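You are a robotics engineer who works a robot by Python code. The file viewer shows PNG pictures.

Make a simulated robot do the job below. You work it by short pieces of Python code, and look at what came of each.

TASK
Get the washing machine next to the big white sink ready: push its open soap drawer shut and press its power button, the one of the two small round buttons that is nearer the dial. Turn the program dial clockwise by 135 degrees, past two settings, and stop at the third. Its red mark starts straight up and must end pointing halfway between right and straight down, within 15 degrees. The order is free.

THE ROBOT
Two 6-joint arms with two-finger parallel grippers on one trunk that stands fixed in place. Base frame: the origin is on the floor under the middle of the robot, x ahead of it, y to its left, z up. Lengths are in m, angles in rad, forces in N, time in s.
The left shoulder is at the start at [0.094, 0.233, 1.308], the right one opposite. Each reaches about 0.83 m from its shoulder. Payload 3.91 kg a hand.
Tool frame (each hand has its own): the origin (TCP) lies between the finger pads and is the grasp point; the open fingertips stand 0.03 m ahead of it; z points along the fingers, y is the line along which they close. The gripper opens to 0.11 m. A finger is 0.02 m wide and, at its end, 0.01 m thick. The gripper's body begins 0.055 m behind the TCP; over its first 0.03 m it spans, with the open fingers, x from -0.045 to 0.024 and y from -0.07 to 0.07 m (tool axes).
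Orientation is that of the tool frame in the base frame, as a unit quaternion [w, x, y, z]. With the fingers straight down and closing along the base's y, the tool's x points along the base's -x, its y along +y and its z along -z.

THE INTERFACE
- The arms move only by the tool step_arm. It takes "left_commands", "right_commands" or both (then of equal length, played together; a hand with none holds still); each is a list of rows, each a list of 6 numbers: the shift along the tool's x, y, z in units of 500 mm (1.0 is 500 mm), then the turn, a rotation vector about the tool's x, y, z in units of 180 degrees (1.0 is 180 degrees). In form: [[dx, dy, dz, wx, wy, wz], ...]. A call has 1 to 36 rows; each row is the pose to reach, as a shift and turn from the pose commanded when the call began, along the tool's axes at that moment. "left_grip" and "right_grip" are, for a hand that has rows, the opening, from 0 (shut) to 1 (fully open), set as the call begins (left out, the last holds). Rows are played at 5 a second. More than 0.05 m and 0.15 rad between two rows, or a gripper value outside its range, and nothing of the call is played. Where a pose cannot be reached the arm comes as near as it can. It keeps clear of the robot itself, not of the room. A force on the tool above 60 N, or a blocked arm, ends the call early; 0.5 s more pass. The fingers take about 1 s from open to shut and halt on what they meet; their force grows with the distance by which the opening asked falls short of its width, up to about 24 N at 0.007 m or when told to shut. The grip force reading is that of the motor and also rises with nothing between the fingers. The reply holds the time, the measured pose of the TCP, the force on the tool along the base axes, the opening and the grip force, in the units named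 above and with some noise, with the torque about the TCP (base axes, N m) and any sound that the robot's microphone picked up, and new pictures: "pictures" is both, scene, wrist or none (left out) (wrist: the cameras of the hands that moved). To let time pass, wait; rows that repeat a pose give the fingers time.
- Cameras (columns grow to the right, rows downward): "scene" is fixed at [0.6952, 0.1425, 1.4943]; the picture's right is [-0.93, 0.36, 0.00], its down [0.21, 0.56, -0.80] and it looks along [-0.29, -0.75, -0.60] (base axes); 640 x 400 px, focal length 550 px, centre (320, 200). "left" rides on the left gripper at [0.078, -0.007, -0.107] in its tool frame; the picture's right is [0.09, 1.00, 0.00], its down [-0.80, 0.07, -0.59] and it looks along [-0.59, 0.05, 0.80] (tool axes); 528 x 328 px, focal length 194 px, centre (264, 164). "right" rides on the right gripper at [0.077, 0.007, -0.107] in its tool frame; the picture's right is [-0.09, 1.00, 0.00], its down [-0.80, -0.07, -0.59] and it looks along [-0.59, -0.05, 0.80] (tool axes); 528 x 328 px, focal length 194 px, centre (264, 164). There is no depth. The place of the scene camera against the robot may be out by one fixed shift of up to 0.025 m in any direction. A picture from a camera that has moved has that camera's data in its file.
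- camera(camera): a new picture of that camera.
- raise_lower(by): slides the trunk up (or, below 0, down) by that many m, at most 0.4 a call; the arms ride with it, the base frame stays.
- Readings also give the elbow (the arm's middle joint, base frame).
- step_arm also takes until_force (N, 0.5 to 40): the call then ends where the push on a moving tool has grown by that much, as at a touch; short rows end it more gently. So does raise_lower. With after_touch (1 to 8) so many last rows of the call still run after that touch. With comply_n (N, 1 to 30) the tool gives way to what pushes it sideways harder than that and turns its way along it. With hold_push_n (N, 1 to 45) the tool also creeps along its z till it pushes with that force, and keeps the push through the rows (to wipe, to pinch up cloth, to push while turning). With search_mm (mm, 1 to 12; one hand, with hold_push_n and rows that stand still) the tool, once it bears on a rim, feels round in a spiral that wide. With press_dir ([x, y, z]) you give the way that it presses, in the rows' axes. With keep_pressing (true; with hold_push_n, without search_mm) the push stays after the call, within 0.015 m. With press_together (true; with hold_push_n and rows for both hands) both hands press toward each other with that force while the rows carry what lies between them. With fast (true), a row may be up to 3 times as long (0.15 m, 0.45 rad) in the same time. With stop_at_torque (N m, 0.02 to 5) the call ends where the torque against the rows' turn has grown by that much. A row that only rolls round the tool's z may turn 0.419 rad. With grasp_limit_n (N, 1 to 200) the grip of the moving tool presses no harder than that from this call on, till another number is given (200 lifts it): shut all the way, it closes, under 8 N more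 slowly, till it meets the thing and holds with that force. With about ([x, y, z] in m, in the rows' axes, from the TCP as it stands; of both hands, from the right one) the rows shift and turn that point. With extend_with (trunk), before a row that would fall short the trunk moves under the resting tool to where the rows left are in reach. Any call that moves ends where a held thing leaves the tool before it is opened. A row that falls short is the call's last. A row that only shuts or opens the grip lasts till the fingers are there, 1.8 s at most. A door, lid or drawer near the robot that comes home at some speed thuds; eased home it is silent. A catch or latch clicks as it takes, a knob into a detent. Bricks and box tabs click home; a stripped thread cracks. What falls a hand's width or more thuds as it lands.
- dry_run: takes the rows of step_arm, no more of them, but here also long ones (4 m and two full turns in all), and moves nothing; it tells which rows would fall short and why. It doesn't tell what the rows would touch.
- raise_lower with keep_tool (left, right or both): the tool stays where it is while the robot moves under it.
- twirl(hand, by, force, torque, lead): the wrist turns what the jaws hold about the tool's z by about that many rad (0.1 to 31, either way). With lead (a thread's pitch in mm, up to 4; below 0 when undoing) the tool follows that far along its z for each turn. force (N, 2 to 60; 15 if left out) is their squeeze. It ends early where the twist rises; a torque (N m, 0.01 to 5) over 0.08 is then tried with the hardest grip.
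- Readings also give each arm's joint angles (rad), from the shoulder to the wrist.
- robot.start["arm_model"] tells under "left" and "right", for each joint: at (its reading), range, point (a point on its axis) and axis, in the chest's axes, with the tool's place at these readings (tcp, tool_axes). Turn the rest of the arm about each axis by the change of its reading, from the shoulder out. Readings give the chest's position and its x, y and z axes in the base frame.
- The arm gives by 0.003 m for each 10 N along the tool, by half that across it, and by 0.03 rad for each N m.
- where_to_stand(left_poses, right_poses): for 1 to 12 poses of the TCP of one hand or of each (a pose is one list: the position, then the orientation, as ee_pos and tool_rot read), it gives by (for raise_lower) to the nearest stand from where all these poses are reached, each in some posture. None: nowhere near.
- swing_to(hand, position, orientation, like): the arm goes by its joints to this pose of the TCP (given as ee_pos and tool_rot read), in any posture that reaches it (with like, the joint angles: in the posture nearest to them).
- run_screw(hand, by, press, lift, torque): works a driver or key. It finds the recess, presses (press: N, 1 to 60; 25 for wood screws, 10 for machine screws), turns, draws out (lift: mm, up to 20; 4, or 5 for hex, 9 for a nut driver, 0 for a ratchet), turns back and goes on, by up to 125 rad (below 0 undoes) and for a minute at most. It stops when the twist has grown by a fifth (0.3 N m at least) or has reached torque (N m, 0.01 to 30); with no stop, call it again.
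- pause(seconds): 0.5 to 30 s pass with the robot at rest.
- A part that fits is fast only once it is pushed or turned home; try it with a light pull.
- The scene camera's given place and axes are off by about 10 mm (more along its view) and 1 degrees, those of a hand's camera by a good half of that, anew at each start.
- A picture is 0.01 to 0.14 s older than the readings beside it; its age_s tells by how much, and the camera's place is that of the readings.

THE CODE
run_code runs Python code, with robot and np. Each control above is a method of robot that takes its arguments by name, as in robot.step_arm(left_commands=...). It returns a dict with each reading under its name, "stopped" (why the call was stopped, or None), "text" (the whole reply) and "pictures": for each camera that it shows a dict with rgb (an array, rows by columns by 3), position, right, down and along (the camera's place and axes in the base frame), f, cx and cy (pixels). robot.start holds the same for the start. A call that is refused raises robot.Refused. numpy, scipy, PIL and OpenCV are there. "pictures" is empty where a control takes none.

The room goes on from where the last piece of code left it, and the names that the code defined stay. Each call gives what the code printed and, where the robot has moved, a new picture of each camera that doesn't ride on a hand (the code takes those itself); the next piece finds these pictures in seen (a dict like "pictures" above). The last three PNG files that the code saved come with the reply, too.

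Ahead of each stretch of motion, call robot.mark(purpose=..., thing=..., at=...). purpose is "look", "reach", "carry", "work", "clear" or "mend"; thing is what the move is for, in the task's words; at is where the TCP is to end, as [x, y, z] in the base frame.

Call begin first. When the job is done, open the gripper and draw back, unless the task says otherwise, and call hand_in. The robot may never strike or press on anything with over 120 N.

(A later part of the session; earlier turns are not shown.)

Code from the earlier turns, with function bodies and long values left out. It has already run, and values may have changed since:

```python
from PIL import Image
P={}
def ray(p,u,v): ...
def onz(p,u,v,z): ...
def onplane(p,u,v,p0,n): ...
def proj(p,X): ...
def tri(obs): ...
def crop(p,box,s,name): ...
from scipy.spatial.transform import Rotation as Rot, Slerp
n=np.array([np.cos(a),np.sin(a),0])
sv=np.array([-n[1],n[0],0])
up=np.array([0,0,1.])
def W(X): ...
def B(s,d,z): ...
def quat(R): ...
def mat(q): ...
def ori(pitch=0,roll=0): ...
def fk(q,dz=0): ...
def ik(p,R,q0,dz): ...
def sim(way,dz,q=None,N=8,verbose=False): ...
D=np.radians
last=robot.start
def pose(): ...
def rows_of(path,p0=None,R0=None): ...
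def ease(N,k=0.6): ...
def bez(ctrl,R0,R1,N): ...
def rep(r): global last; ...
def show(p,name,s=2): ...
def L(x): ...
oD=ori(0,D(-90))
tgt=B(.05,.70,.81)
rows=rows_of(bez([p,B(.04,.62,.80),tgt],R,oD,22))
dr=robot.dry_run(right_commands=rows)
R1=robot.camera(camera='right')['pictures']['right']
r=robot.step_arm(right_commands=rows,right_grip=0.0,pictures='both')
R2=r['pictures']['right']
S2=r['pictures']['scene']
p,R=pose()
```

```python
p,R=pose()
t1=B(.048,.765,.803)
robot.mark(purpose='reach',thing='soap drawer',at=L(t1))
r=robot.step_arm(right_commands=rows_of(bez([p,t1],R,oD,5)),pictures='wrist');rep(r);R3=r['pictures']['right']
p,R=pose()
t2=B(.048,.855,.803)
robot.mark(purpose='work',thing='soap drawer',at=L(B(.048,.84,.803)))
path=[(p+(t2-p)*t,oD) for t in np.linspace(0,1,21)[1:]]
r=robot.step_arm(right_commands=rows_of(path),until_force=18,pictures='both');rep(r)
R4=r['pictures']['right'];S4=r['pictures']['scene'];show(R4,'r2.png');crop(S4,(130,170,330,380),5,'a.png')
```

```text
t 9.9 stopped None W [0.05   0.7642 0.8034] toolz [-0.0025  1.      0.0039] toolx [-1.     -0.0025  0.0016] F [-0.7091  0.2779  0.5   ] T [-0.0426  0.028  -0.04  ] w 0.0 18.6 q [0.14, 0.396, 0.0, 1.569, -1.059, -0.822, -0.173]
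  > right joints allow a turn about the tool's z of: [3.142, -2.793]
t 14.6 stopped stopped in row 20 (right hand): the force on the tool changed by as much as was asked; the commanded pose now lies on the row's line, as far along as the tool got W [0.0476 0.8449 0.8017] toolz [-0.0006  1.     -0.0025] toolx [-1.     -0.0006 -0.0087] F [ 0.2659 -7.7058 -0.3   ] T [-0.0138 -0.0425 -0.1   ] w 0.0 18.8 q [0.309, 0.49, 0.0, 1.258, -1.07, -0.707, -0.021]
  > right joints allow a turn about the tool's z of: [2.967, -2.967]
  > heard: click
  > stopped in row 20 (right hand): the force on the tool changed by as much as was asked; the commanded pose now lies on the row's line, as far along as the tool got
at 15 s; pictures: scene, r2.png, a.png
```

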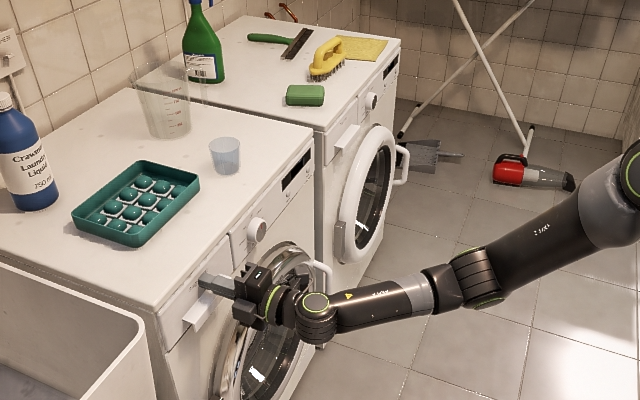

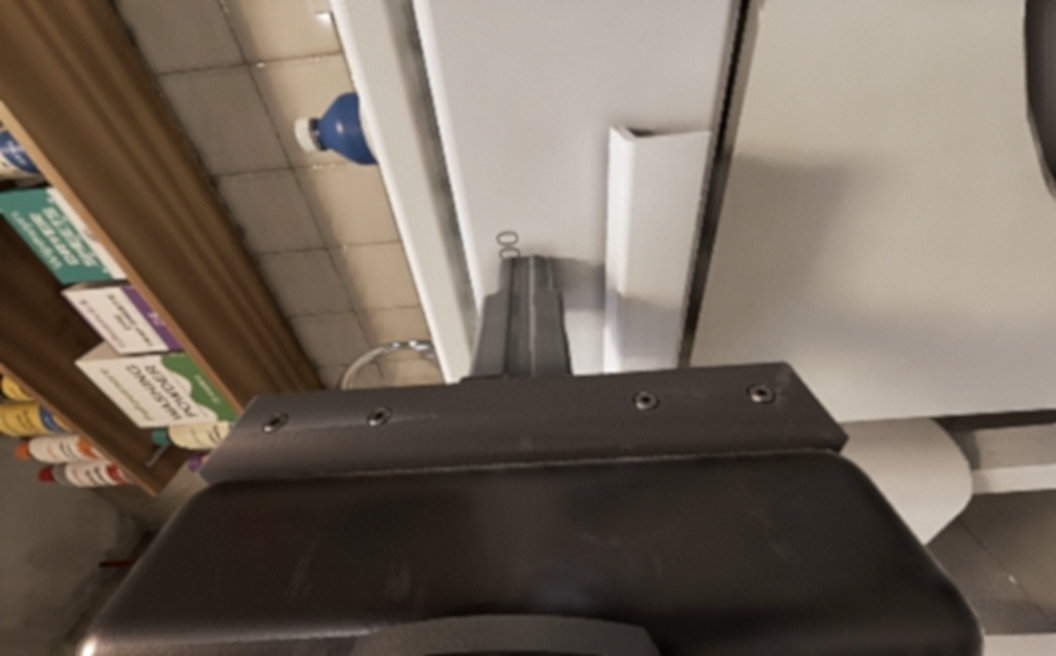

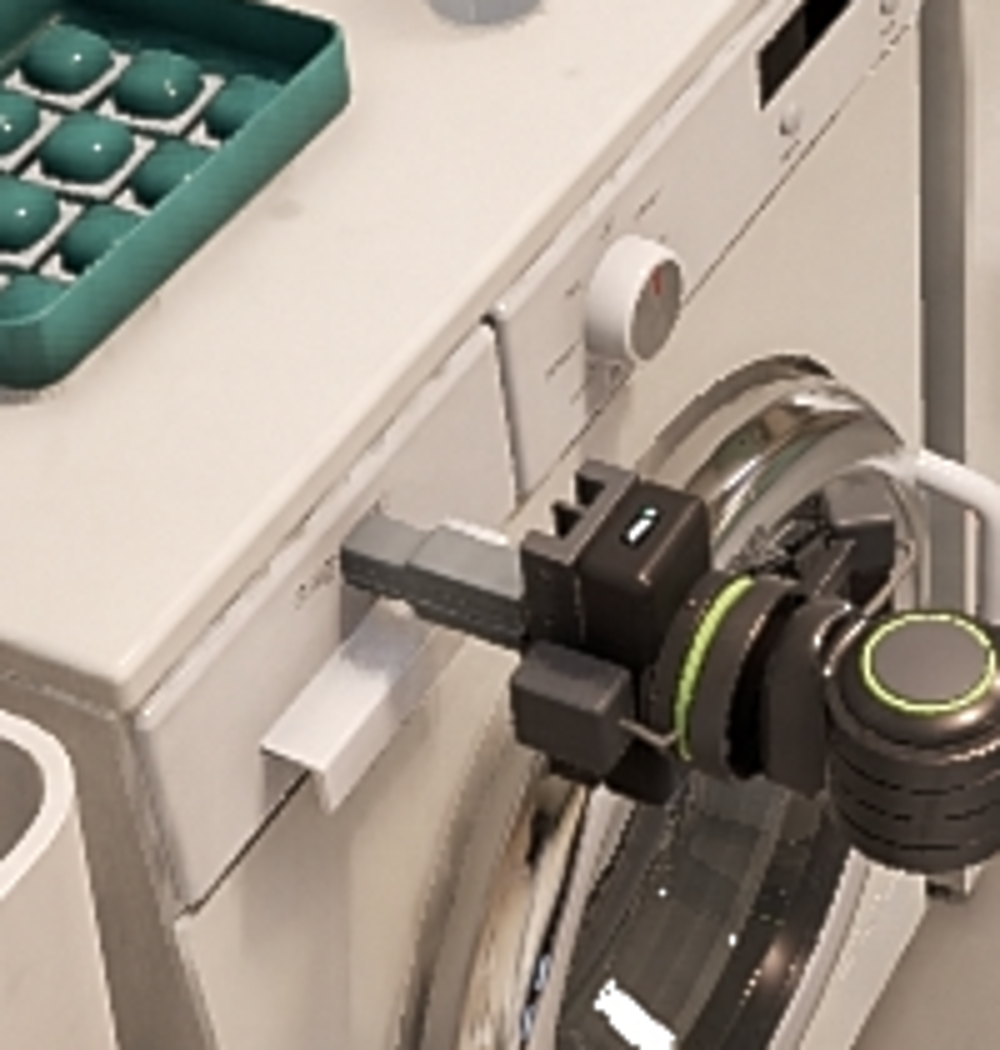

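```python
p,R=pose();tip=p+.03*R[:,2]
print(proj(S4,tip))
o,d=ray(S4,202.4,282); sh=(tip-o)-d*((tip-o)@d);print(W(sh))
Sc=dict(S4);Sc['position']=S4['position']+sh
for dp in [0.868,0.871,0.874]:
    print(dp,'button',W(onplane(Sc,288,194.5,n*(dp-.003),n)),W(onplane(P['right'],65,132.5,n*(dp-.003),n)))
    print(' panel lt',W(onplane(Sc,231,232,n*dp,n)),'lb',W(onplane(Sc,235.5,269,n*dp,n)),'dial base',W(onplane(Sc,253,229.5,n*dp,n)),[W(onplane(Sc,261,231.7,n*(dp-h),n)) for h in [.018,.022]])
```

```text
[193.8375 282.3906]
[0.0082 0.0121 0.0017]
0.868 button [-0.2709  0.865   0.7831] [-0.2816  0.865   0.7615]
 panel lt [-0.0463  0.868   0.8468] lb [-0.0458  0.868   0.7538] dial base [-0.121   0.868   0.7959] [array([-0.1212,  0.85  ,  0.7961]), array([-0.1147,  0.846 ,  0.8024])]
0.871 button [-0.2765  0.868   0.7785] [-0.2831  0.868   0.7589]
 panel lt [-0.0505  0.871   0.8425] lb [-0.05   0.871  0.749] dial base [-0.1257  0.871   0.7913] [array([-0.1261,  0.853 ,  0.7914]), array([-0.1196,  0.849 ,  0.7977])]
0.874 button [-0.2822  0.871   0.7738] [-0.2846  0.871   0.7562]
 panel lt [-0.0547  0.874   0.8383] lb [-0.0542  0.874   0.7441] dial base [-0.1304  0.874   0.7868] [array([-0.131 ,  0.856 ,  0.7866]), array([-0.1245,  0.852 ,  0.793 ])]
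at 15 s; pictures: none, as the robot has not moved
```

```python
p,R=pose()
t1=B(.042,.802,.802)
robot.mark(purpose='clear',thing='soap drawer',at=L(t1))
r=robot.step_arm(right_commands=rows_of(bez([p,B(.048,.815,.802),t1],R,oD,3)));rep(r)
p,R=pose()
t2=B(-.125,.785,.79)
robot.mark(purpose='reach',thing='program dial',at=L(t2))
r=robot.step_arm(right_commands=rows_of(bez([p,B(.01,.775,.80),B(-.10,.775,.79),t2],R,oD,10)),right_grip=0.7,pictures='both');rep(r)
R5=r['pictures']['right'];S5=r['pictures']['scene'];show(R5,'r2.png');crop(S5,(200,150,360,310),6,'a.png');crop(R5,(190,30,340,170),7,'b.png')
```

```text
t 15.7 stopped None W [0.0411 0.8029 0.8038] toolz [ 0.002   1.     -0.0001] toolx [-1.      0.002   0.0076] F [-0.1414 -0.001  -0.3   ] T [0.0282 0.0143 0.    ] w 0.0 19.0 q [0.201, 0.463, 0.0, 1.447, -1.028, -0.775, -0.124]
  > right joints allow a turn about the tool's z of: [3.142, -2.793]
t 17.9 stopped None W [-0.1249  0.7863  0.7882] toolz [0.0038 1.     0.0009] toolx [-1.      0.0038 -0.0058] F [-0.5607 -0.711   0.4   ] T [ 0.0354 -0.0068  0.02  ] w 0.0771 0.1 q [-0.155, 0.768, 0.0, 1.56, -0.979, -0.744, 0.248]
  > right joints allow a turn about the tool's z of: [2.618, -3.142]
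at 18 s; pictures: scene, r2.png, a.png, b.png
```

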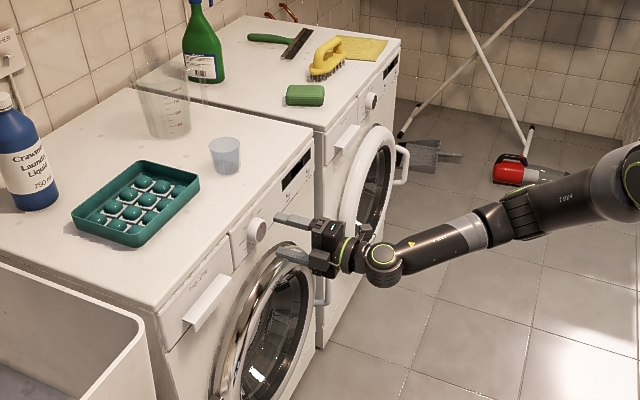

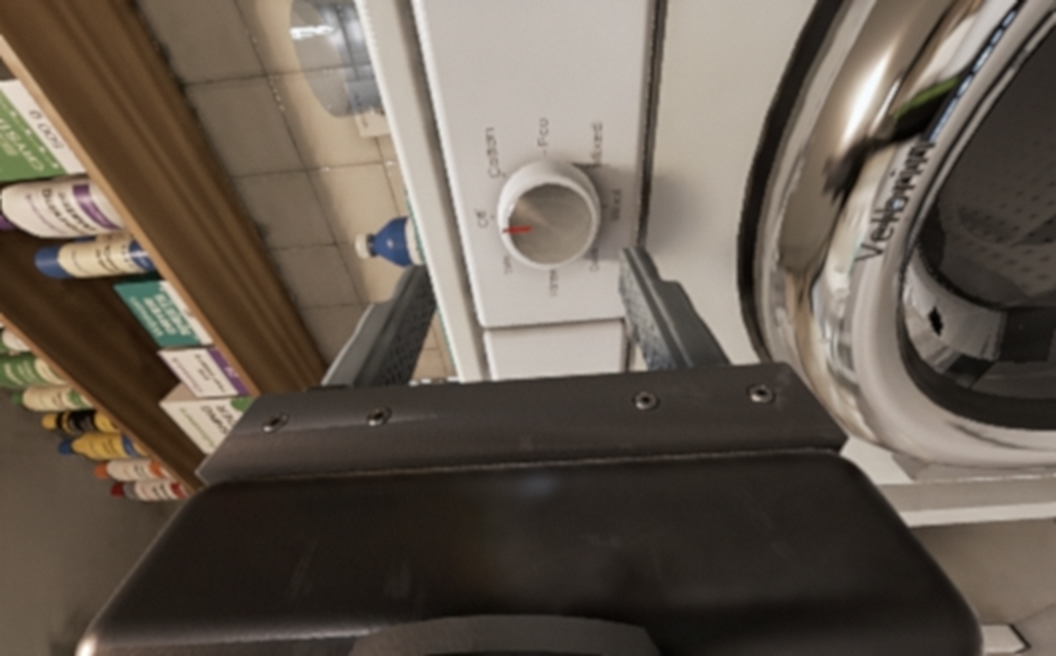

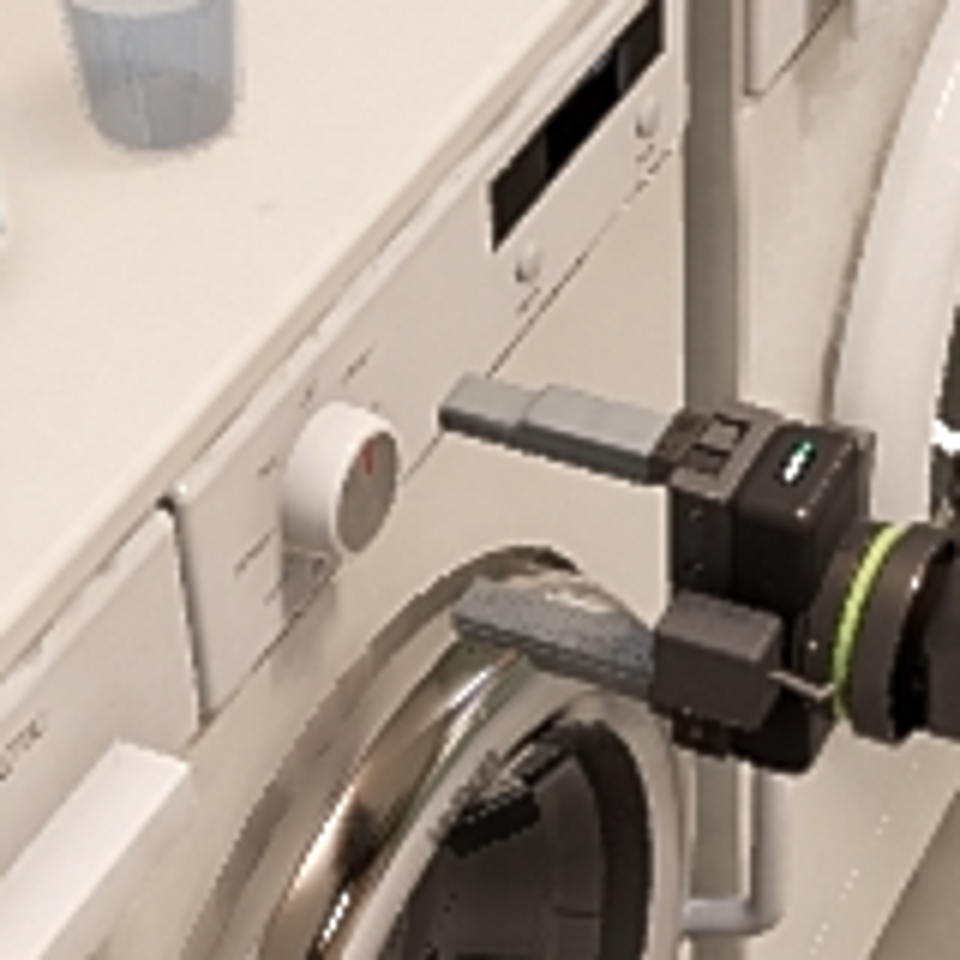

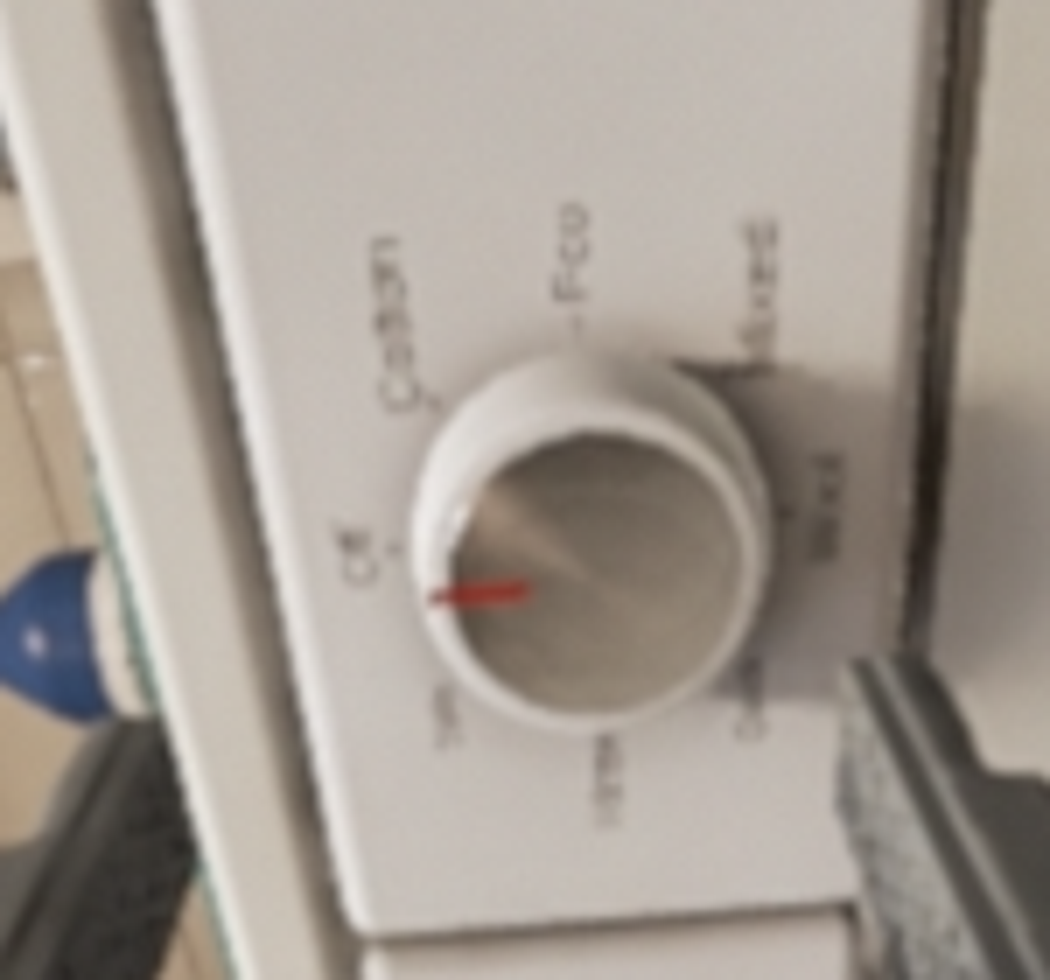

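```python
p,R=pose()
shs=[]
for sg,uv in [(-1,(275.8,217.0)),(1,(278,251))]:
    tip=p+.03*R[:,2]+sg*(0.0771/2+.005)*R[:,1]
    o,d=ray(S5,*uv); s_=(tip-o)-d*((tip-o)@d);shs.append(s_);print(W(s_))
    print(' wrist inner corner',proj(R5,p+.03*R[:,2]+sg*(0.0771/2)*R[:,1]+.01*R[:,0]))
Sc=dict(S5);Sc['position']=S5['position']+np.mean(shs,0)
X,e=tri([(Sc,261.1,231.9),(R5,274.9,113.0)]);print('face',W(X),e)
X,e=tri([(Sc,231,232.5),(R5,190+368/7,30+932/7)]);print('panel lt',W(X),e)
X,e=tri([(Sc,235.5,269),(R5,190+850/7,30+903/7)]);print('panel lb',W(X),e)
c=lambda u,v:(190+u/7,30+v/7)
for df in [.846,.85,.854]:
    pts=np.array([W(onplane(R5,*c(*uv),n*df,n)) for uv in [(594,430),(594,714),(450,590),(742,565)]])
    print(df,pts[:2,0].mean(),pts[2:,2].mean(),pts[1,0]-pts[0,0],pts[2,2]-pts[3,2])
for dp in [.868,.871,.874]:
    print(dp,[W(onplane(R5,*c(*uv),n*dp,n)) for uv in [(395,550),(786,513),(577,328),(412,548),(772,520)]])
import cv2
from scipy.ndimage import gaussian_filter
def darkline(pic,a_,b_,w=5):
    g=gaussian_filter(pic['rgb'].astype(float).mean(2),.7);pts=[]
    for v in range(a_[1],b_[1]):
        u0=int(round(a_[0]+(b_[0]-a_[0])*(v-a_[1])/(b_[1]-a_[1])));seg=g[v,u0-w:u0+w+1];gr=np.abs(np.diff(seg));k=np.argmax(gr[1:-1])+1
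        dd=0.5*(gr[k-1]-gr[k+1])/(gr[k-1]-2*gr[k]+gr[k+1]);pts.append((u0-w+k+dd+1,v+.5))
    pts=np.array(pts);co=np.polyfit(pts[:,1],pts[:,0],1);print('  res',np.std(np.polyval(co,pts[:,1])-pts[:,0]))
    return np.cross(ray(pic,np.polyval(co,0),0)[1],ray(pic,np.polyval(co,150),150)[1])
n1=darkline(R5,(206,2),(240,158),4);n2=darkline(R5,(335,2),(323,115),3)
v=np.cross(n1,n2);v/=np.linalg.norm(v);print('edge dir',W(v))
n1=darkline(R4,(206,2),(240,150),4);n2=darkline(R4,(380,2),(347,180),3)
v=np.cross(n1,n2);v/=np.linalg.norm(v);print('edge dir',W(v))
```

```text
[ 0.0108  0.0103 -0.0054]
 wrist inner corner [215.6097 132.3776]
[ 0.0112  0.0107 -0.005 ]
 wrist inner corner [314.6817 124.2199]
face [-0.1301  0.8553  0.7782] [0.0005, 0.0005]
panel lt [-0.0589  0.8776  0.8231] [0.0, 0.0]
panel lb [-0.0561  0.8762  0.7347] [0.0023, 0.0023]
0.846 -0.13424129932795345 0.7786323054390518 0.03773853198767524 0.037372549813905365
0.85 -0.13260924158001391 0.77854907926528 0.038644273126605816 0.038269507221900034
0.854 -0.13097718383207427 0.7784658530915083 0.039550014265536435 0.039166464629894704
0.868 [array([-0.1326,  0.868 ,  0.8064]), array([-0.1327,  0.868 ,  0.7509]), array([-0.1597,  0.868 ,  0.7785]), array([-0.1327,  0.868 ,  0.8039]), array([-0.1319,  0.868 ,  0.7528])]
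0.871 [array([-0.1315,  0.871 ,  0.8068]), array([-0.1316,  0.871 ,  0.7504]), array([-0.1591,  0.871 ,  0.7784]), array([-0.1316,  0.871 ,  0.8043]), array([-0.1307,  0.871 ,  0.7524])]
0.874 [array([-0.1304,  0.874 ,  0.8072]), array([-0.1305,  0.874 ,  0.7499]), array([-0.1584,  0.874 ,  0.7783]), array([-0.1305,  0.874 ,  0.8046]), array([-0.1296,  0.874 ,  0.7519])]
  res 0.06505787783069895
  res 0.09682471220733867
edge dir [ 1.     -0.0078  0.0011]
  res 0.5478399323199296
  res 4.199179039088959
edge dir [ 1.     -0.0044 -0.0019]
at 18 s; pictures: none, as the robot has not moved
```

```python
p,R=pose()
dial=B(-.1305,.839,.7787)
robot.mark(purpose='reach',thing='program dial',at=L(dial))
r=robot.step_arm(right_commands=rows_of(bez([p,B(-.1305,.805,.7787),dial],R,oD,6)),pictures='wrist');rep(r)
R6=r['pictures']['right'];show(R6,'r2.png');crop(R6,(190,60,340,200),7,'b.png')
```

```text
t 19.5 stopped None W [-0.13    0.8399  0.7795] toolz [0.0046 1.     0.0032] toolx [-1.      0.0046 -0.0002] F [-0.4322  1.1284 -0.1   ] T [ 0.0071 -0.007   0.01  ] w 0.0771 0.1 q [-0.021, 0.778, 0.0, 1.318, -1.072, -0.621, 0.358]
  > right joints allow a turn about the tool's z of: [2.618, -3.316]
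at 19 s; pictures: scene, r2.png, b.png
```

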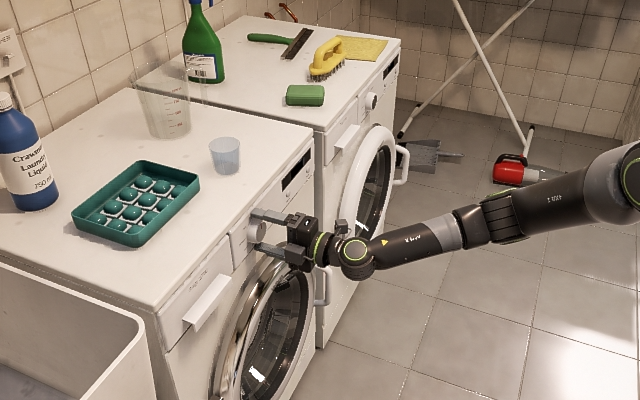

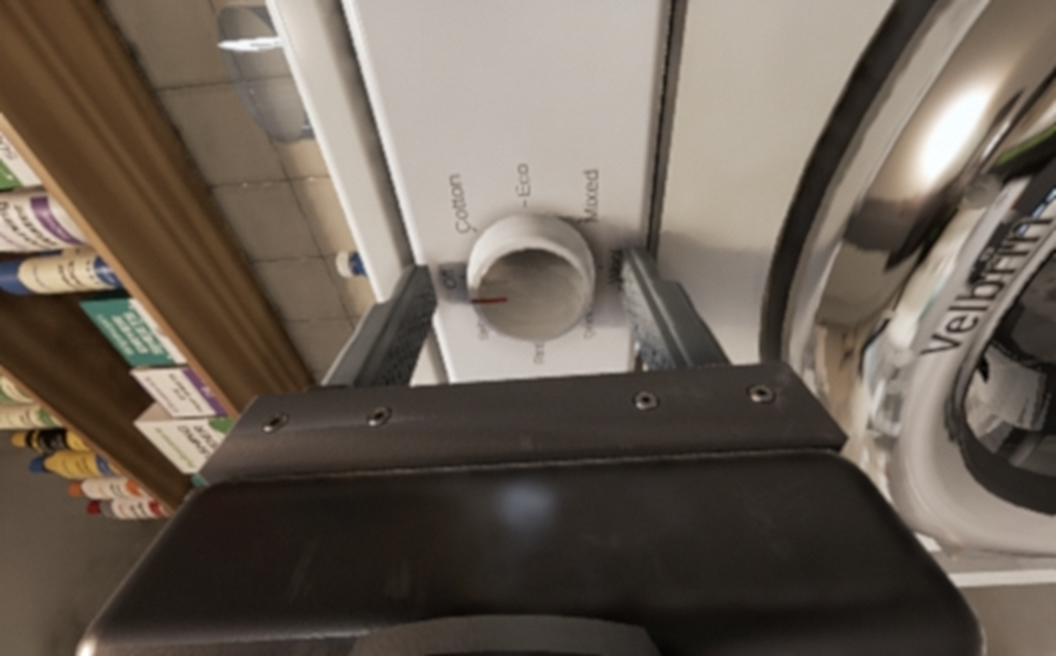

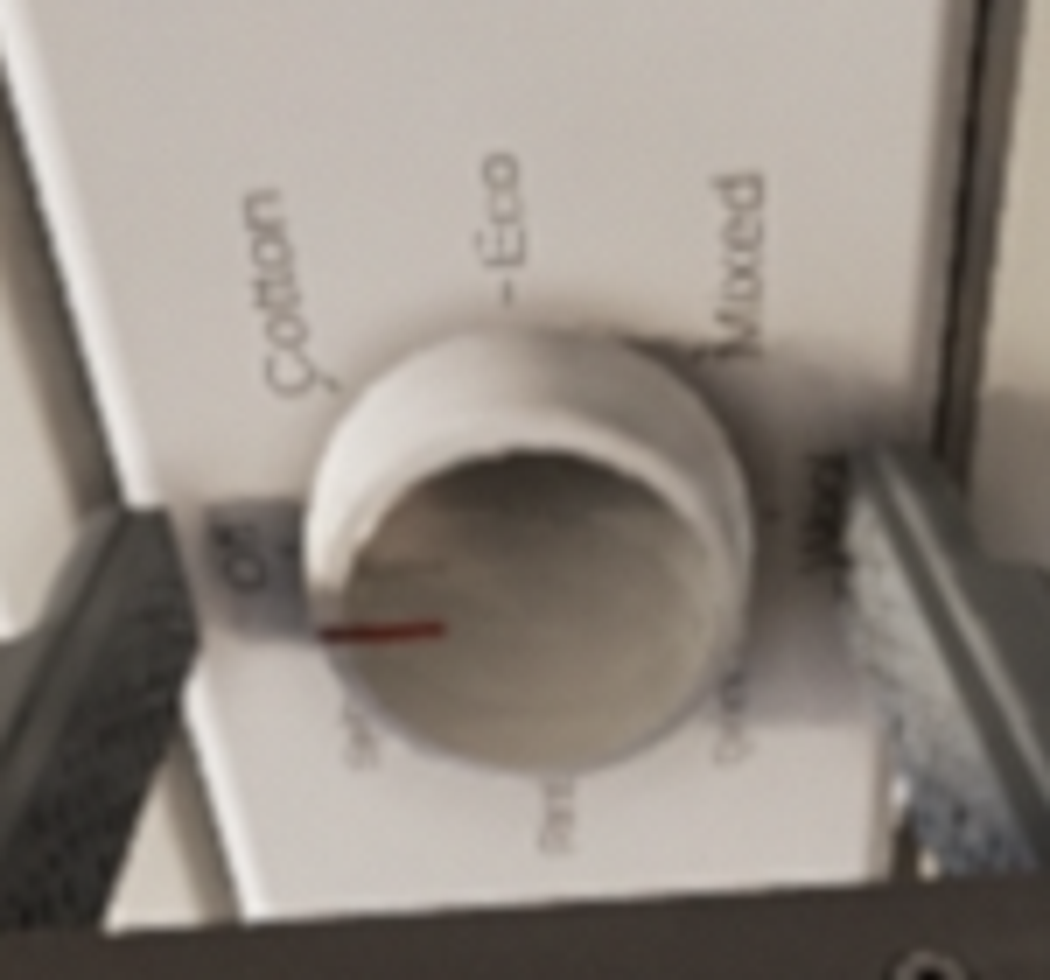

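```python
c6=lambda u,v:(190+u/7,60+v/7)
for nm,a5,a6 in [('mark out',(432,598),(322,636)),('mark in',(530,590),(444,628)),('eco tick',(577,328),(508,292)),('eco o',(571,220),(500,172)),('cotton tick',(430,402),(327,385))]:
    X,e=tri([(R5,*c(*a5)),(R6,*c6(*a6))]);print(nm,W(X),e)
for df in [.85,.854]:
    print(W(onplane(R6,*c6(530,622),n*df,n)))
X,e=tri([(Sc,261.1,231.9),(R6,*c6(530,622))]);print('face',W(X),e)
```

```text
mark out [-0.1289  0.8589  0.8015] [0.0004, 0.0004]
mark in [-0.1285  0.8595  0.7878] [0.0004, 0.0004]
eco tick [-0.1551  0.8897  0.7785] [0.0005, 0.0005]
eco o [-0.1697  0.8858  0.7782] [0.0003, 0.0003]
cotton tick [-0.1492  0.8807  0.8001] [0.0003, 0.0003]
[-0.1346  0.85    0.7781]
[-0.1321  0.854   0.7783]
face [-0.1305  0.8557  0.7779] [0.0007, 0.0007]
at 19 s; pictures: none, as the robot has not moved
```

```python
p0,R0=dial,oD
dial2=B(-.1308,.840,.7779)
robot.mark(purpose='reach',thing='program dial',at=L(dial2))
r=robot.step_arm(right_commands=rows_of([(dial2,oD)],p0,R0),right_grip=0.0,pictures='wrist');rep(r)
R7=r['pictures']['right'];crop(R7,(190,60,340,200),7,'b.png')
```

```text
t 20.5 stopped None W [-0.1301  0.8398  0.7776] toolz [-0.0012  1.     -0.0018] toolx [-1.     -0.0012  0.0008] F [ 0.9998 -1.4073 -0.4   ] T [ 0.1629 -0.0342  0.09  ] w 0.0511 23.7 q [-0.021, 0.777, 0.0, 1.316, -1.065, -0.625, 0.351]
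  > right joints allow a turn about the tool's z of: [2.618, -3.316]
at 21 s; pictures: scene, b.png
```

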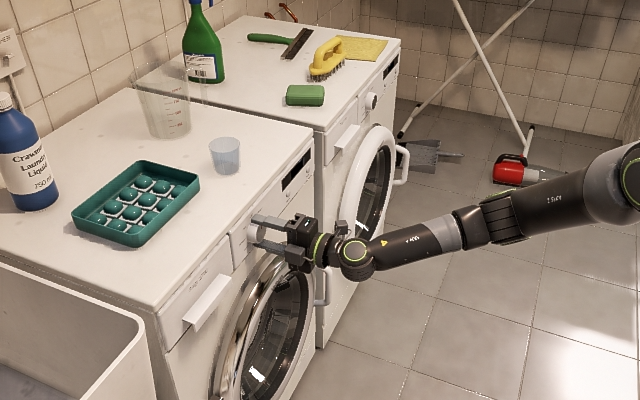

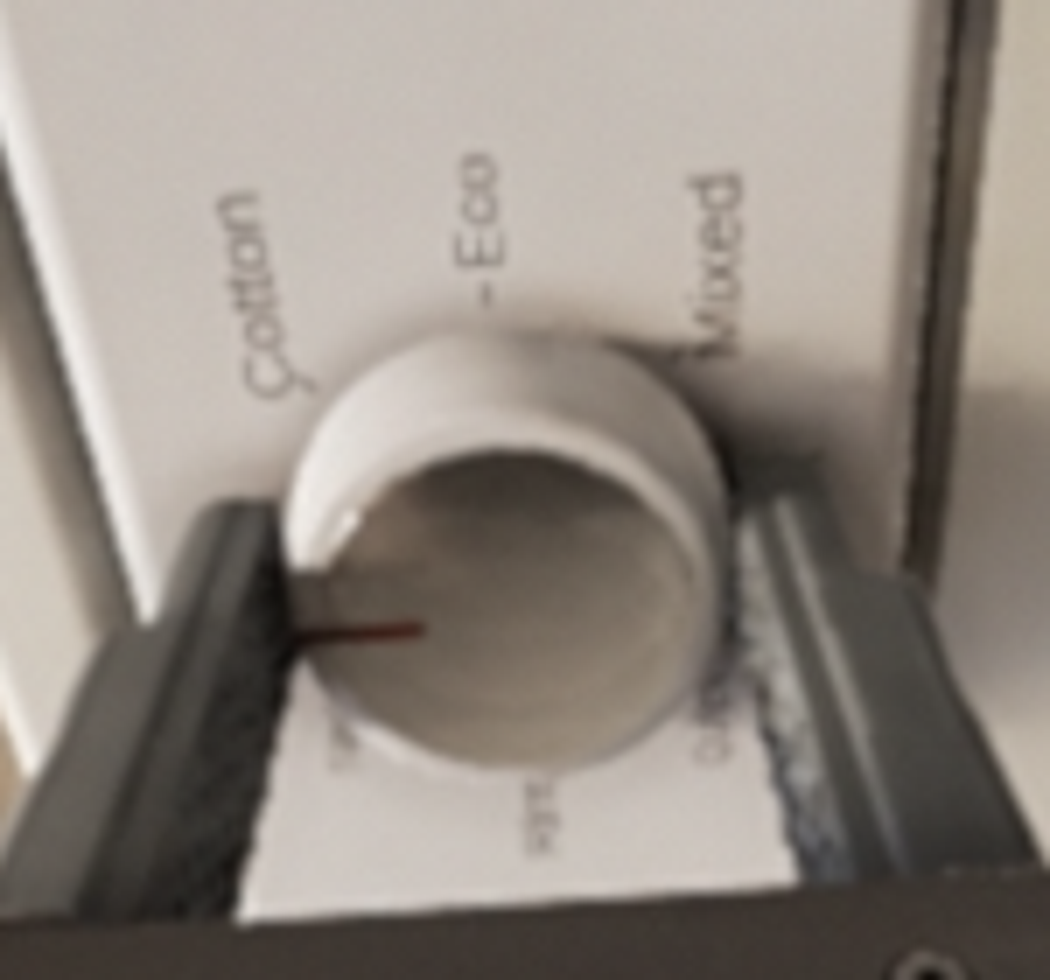

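```python
robot.mark(purpose='work',thing='program dial',at=L(dial2))
rows=[[0,0,0,0,0,float(0.75*t)] for t in ease(18)]
print(robot.dry_run(right_commands=rows)['text'])
r=robot.step_arm(right_commands=rows,pictures='both');rep(r)
R8=r['pictures']['right'];S8=r['pictures']['scene'];show(R8,'r2.png')
def rect(pic,d,sc,zc,hw,hh,name=None,res=0.0002):
    ss=sc+hw-np.arange(0,2*hw,res);zz=zc+hh-np.arange(0,2*hh,res)
    X=ss[None,:,None]*sv+d*n+zz[:,None,None]*up-pic['position']
    z=X@pic['along'];u=pic['cx']+pic['f']*(X@pic['right'])/z-.5;v=pic['cy']+pic['f']*(X@pic['down'])/z-.5
    im=cv2.remap(pic['rgb'],u.astype('f4'),v.astype('f4'),cv2.INTER_CUBIC)
    if name: Image.fromarray(im).save(name)
    return im
rect(R8,.8555,-.131,.778,.06,.06,'b.png');rect(R8,.875,-.22,.778,.18,.07,'a.png',res=.0003);
```

```text
every row is in reach
t 24.5 stopped None W [-0.1309  0.8392  0.778 ] toolz [ 0.0043  1.     -0.006 ] toolx [ 0.7052 -0.0072 -0.709 ] F [ 0.8643 -2.2568 -0.7   ] T [ 0.1837  0.0154 -0.09  ] w 0.0511 24.3 q [-0.024, 0.78, 0.0, 1.319, -1.058, -0.618, 2.704]
  > right joints allow a turn about the tool's z of: [0.175, -5.585]
  > heard: click, click, click
at 24 s; pictures: scene, r2.png, b.png, a.png
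```

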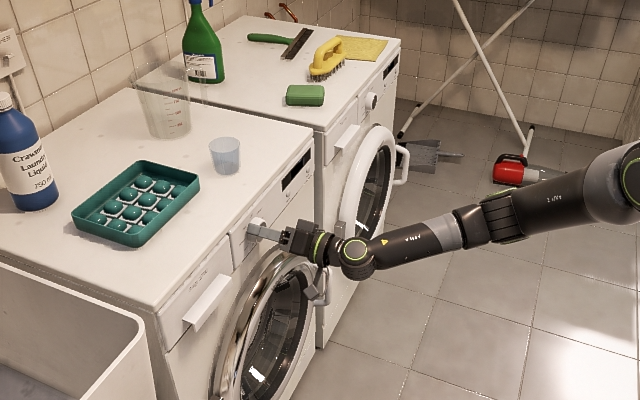

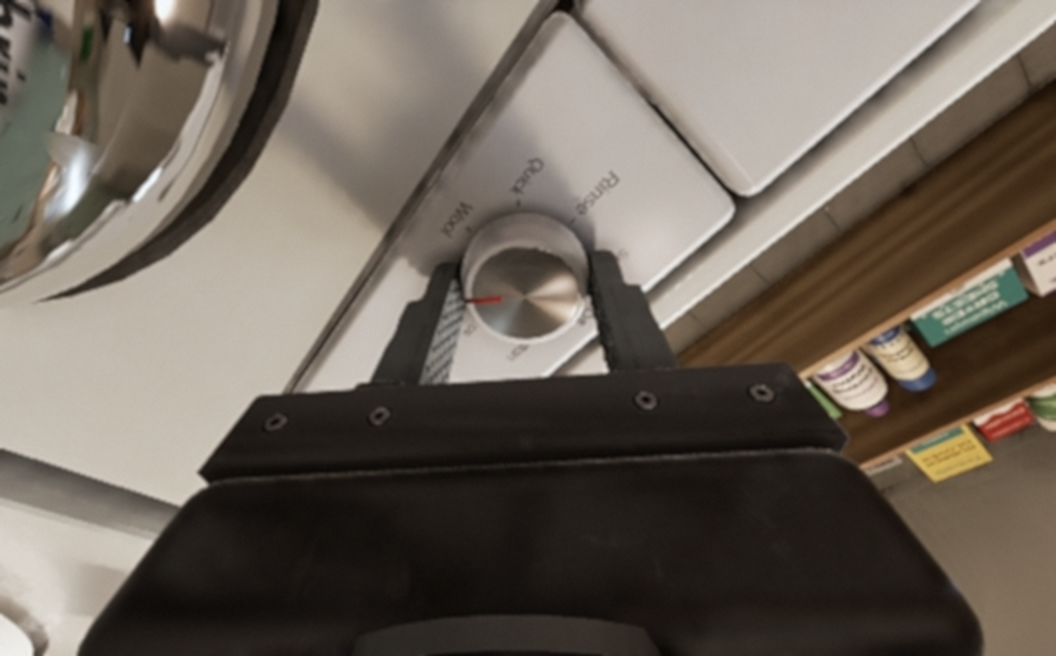

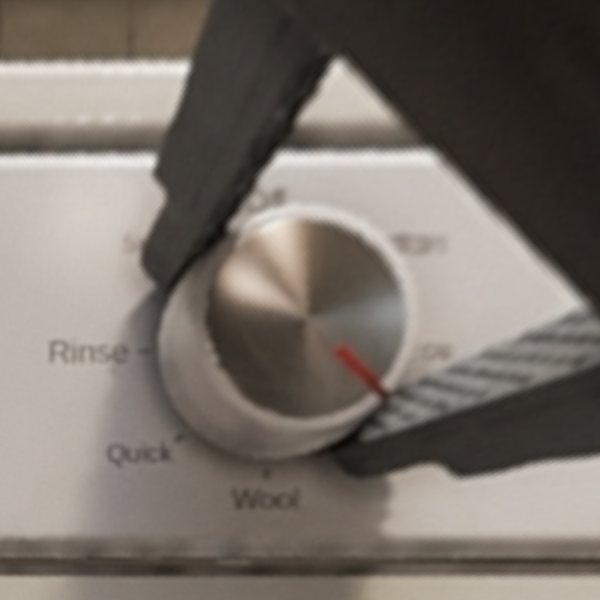

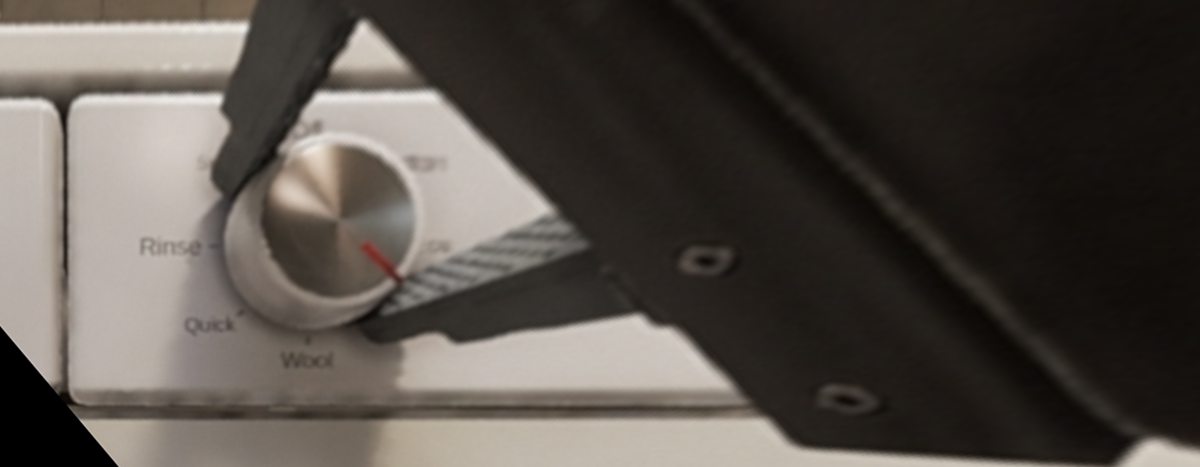

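```python
bw=W(onplane(Sc,288,194.5,n*.873,n));print('button est',bw)
o45=ori(0,D(45));o0=ori(0,0)
t1=B(-.134,.803,.778)
robot.mark(purpose='clear',thing='program dial',at=L(t1))
r=robot.step_arm(right_commands=[[0,0,0,0,0,0]],right_grip=0.68);rep(r)
assert r['right_gripper_width']>0.068
r=robot.step_arm(right_commands=rows_of(bez([dial2,B(-.131,.815,.778),t1],o45,o45,3),dial2,o45));rep(r)
p,R=pose()
t2=B(bw[0],.805,bw[2])
robot.mark(purpose='reach',thing='power button',at=L(t2))
rows=rows_of(bez([p,B(-.16,.785,.776),B(bw[0]+.015,.785,bw[2]),t2],R,o0,10))
dr=robot.dry_run(right_commands=rows)['text'];print(dr)
if 'every row' in dr:
    r=robot.step_arm(right_commands=rows,right_grip=0.0,pictures='both');rep(r)
    R9=robot.camera(camera='right')['pictures']['right'];S9=r['pictures']['scene'];show(R9,'r2.png');crop(R9,(214,60,314,160),10,'b.png');crop(S9,(230,130,360,260),7,'a.png')
```

```text
button est [-0.2862  0.873   0.7614]
t 25.5 stopped None W [-0.1298  0.8404  0.7789] toolz [-0.0042  1.     -0.0001] toolx [ 0.7091  0.0028 -0.7051] F [-0.7101  0.4193 -0.6   ] T [-0.0284  0.0139  0.01  ] w 0.0752 0.0 q [-0.017, 0.775, 0.0, 1.314, -1.066, -0.627, 2.709]
  > right joints allow a turn about the tool's z of: [0.175, -5.585]
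t 26.5 stopped None W [-0.1322  0.8034  0.7778] toolz [-0.0036  1.     -0.0002] toolx [ 0.7067  0.0024 -0.7075] F [ 0.2858 -0.4223 -0.1   ] T [ 0.0287 -0.0564 -0.02  ] w 0.0752 0.2 q [-0.12, 0.77, 0.0, 1.463, -1.028, -0.7, 2.665]
  > right joints allow a turn about the tool's z of: [0.349, -5.585]
every row is in reach
t 29.6 stopped None W [-0.2878  0.8042  0.7616] toolz [ 0.0011  1.     -0.0013] toolx [-0.0005 -0.0013 -1.    ] F [ 0.2146 -0.3521 -0.2   ] T [-0.0072  0.0212  0.    ] w 0.0 18.5 q [-0.33, 0.962, 0.0, 1.237, -1.342, -0.613, 2.536]
  > right joints allow a turn about the tool's z of: [0.349, -5.411]
at 30 s; pictures: scene, r2.png, b.png, a.png
```

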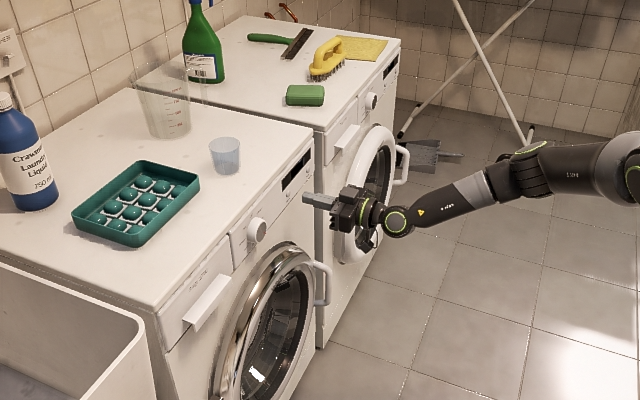

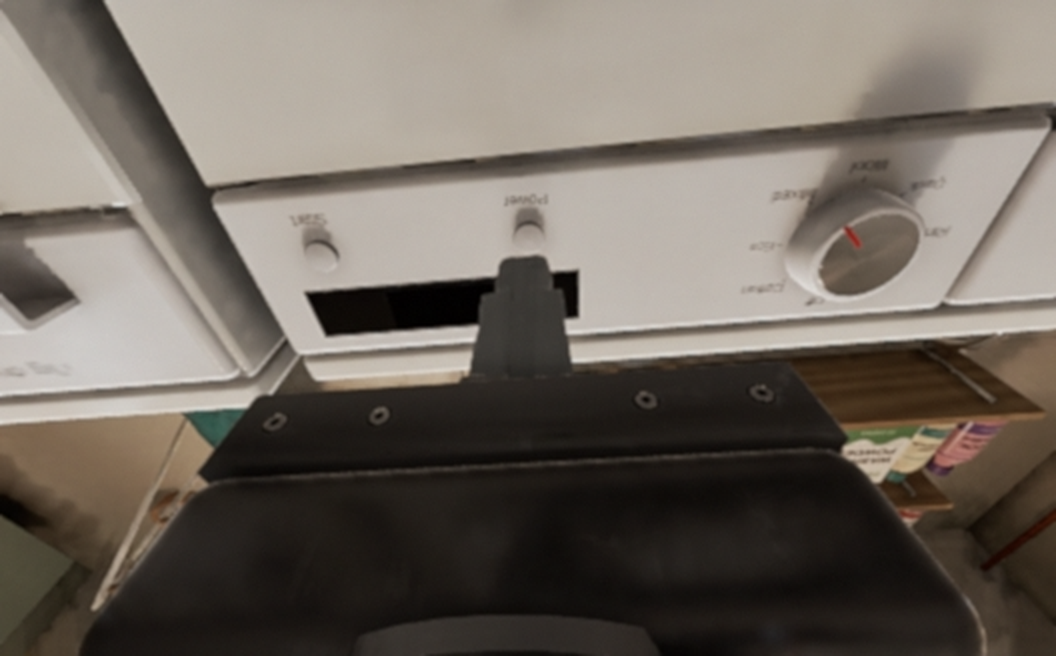

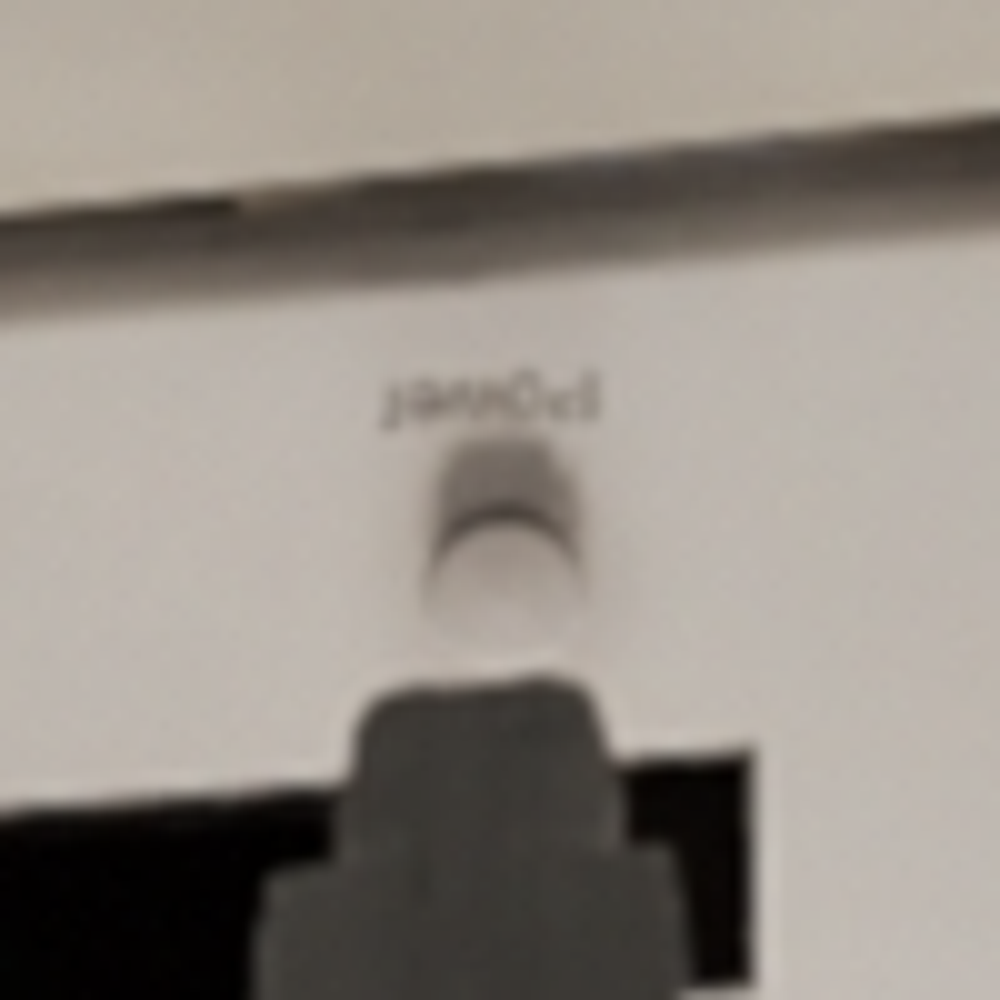

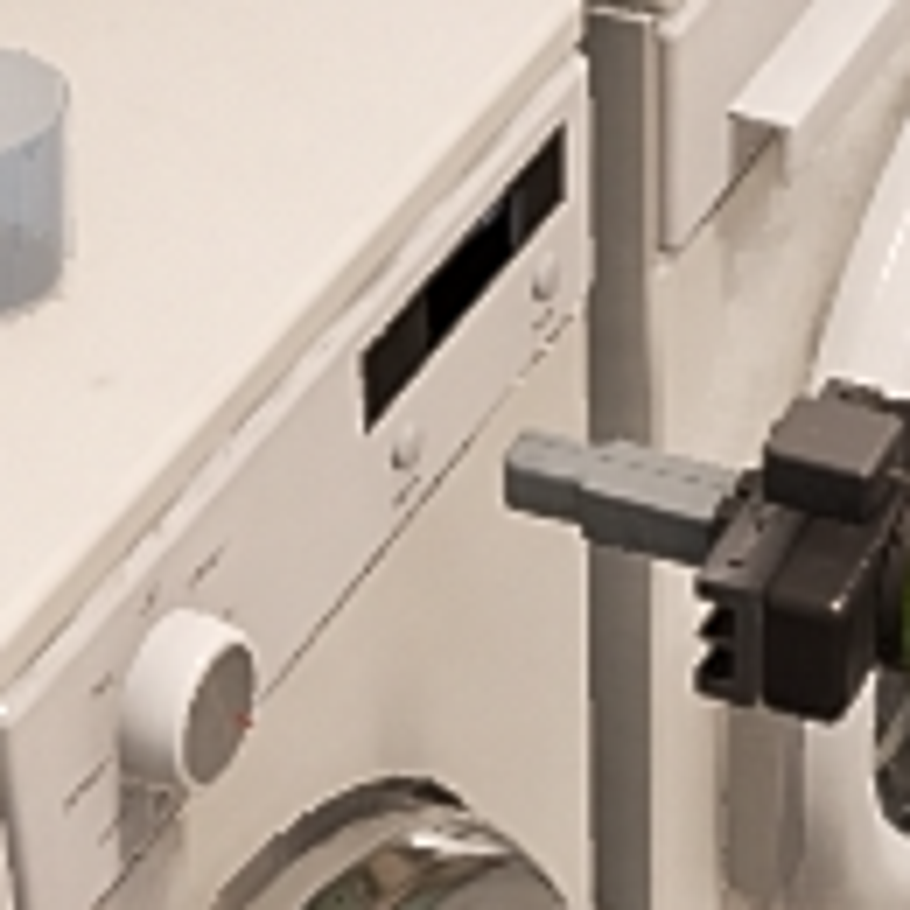

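```python
X,e=tri([(Sc,288.7,194.2),(R9,264.7,119.0)]);print(W(X),e)
for dd in [.869,.872,.875]: print(W(onplane(R9,264.7,119.0,n*dd,n)),W(onplane(R9,257,119.5,n*dd,n)))
for dd in [.853,.856]: print('dial',W(onplane(R9,434.5,127,n*dd,n)))
rect(R9,.876,-.25,.778,.21,.07,'a.png',res=.0003);rect(R9,.8555,-.131,.778,.06,.06,'b.png');
```

```text
[-0.2878  0.8725  0.7606] [0.0007, 0.0007]
[-0.2872  0.869   0.7586] [-0.2944  0.869   0.7584]
[-0.2873  0.872   0.7599] [-0.2946  0.872   0.7597]
[-0.2874  0.875   0.7611] [-0.2948  0.875   0.761 ]
dial [-0.1404  0.853   0.772 ]
dial [-0.1376  0.856   0.7737]
at 30 s; pictures: a.png, b.png
```

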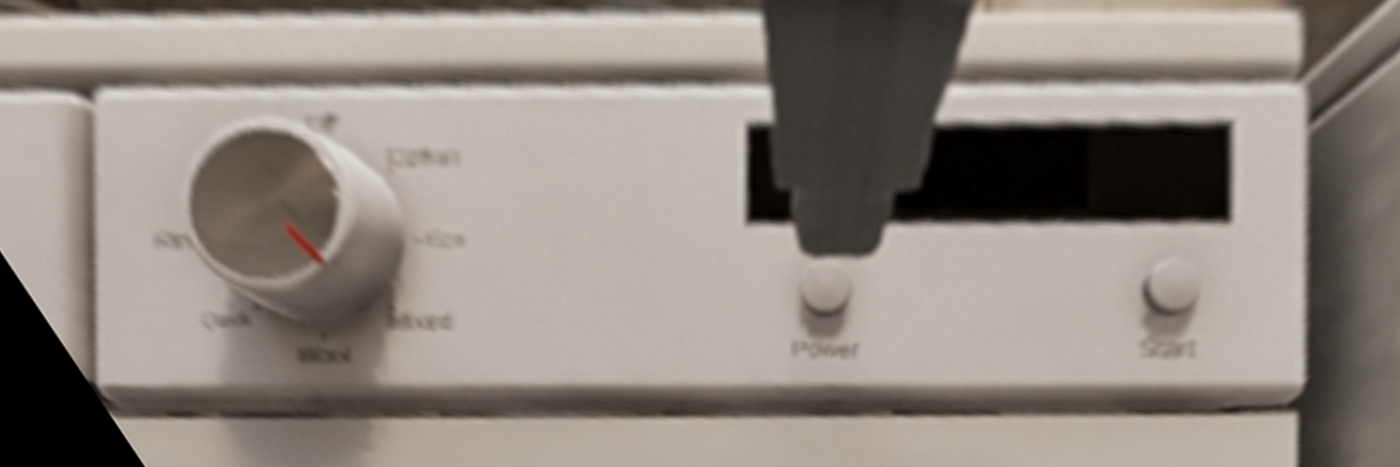

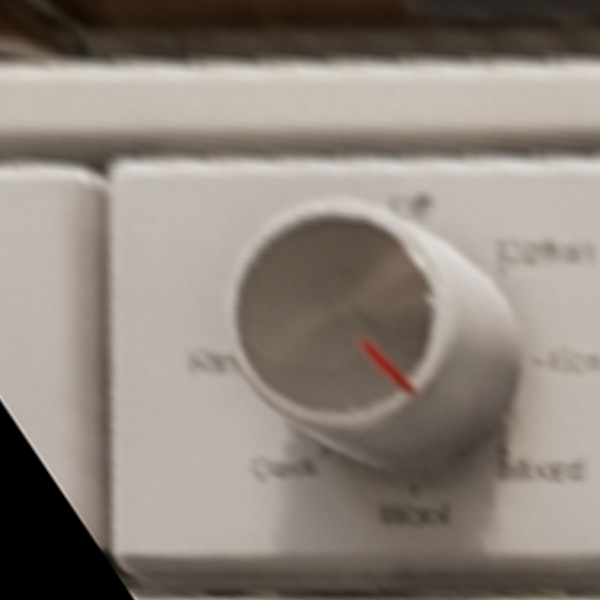

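```python
pc=t2
t3=B(-.287,.853,.7613)
robot.mark(purpose='work',thing='power button',at=L(B(-.287,.846,.7613)))
path=[(pc+(t3-pc)*t,o0) for t in np.r_[np.linspace(0,.625,7)[1:],np.linspace(.625,1,9)[1:]]]
r=robot.step_arm(right_commands=rows_of(path,pc,o0),until_force=9,pictures='both');rep(r)
R10=r['pictures']['right'];show(R10,'r1.png')
if 'click' in r['text']:
    p,R=pose();t4=B(-.28,.76,.77)
    robot.mark(purpose='clear',thing='power button',at=L(t4))
    r=robot.step_arm(right_commands=rows_of(bez([p,B(-.287,.80,.7613),t4],R,o0,6)),pictures='both');rep(r)
    R11=robot.camera(camera='right')['pictures']['right'];show(R11,'r2.png')
crop(r['pictures']['scene'],(230,130,360,260),7,'a.png')
```

```text
t 32.5 stopped stopped in row 12 (right hand): the force on the tool changed by as much as was asked; the commanded pose now lies on the row's line, as far along as the tool got W [-0.2881  0.84    0.7617] toolz [ 0.0037  1.     -0.0013] toolx [-0.0005 -0.0013 -1.    ] F [ 0.3708 -2.4723  0.7   ] T [-0.021  -0.0355 -0.01  ] w 0.0 18.1 q [-0.201, 0.953, 0.0, 1.066, -1.478, -0.529, 2.648]
  > right joints allow a turn about the tool's z of: [0.349, -5.585]
  > heard: click
  > stopped in row 12 (right hand): the force on the tool changed by as much as was asked; the commanded pose now lies on the row's line, as far along as the tool got
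t 34.3 stopped None W [-0.2789  0.7607  0.771 ] toolz [ 0.0024  1.     -0.0034] toolx [-0.0029 -0.0034 -1.    ] F [ 0.5667 -0.1375 -1.4   ] T [-0.0001  0.0141  0.    ] w 0.0 18.1 q [-0.466, 0.976, 0.0, 1.442, -1.215, -0.723, 2.417]
  > right joints allow a turn about the tool's z of: [0.524, -5.411]
at 34 s; pictures: scene, r1.png, r2.png, a.png
```

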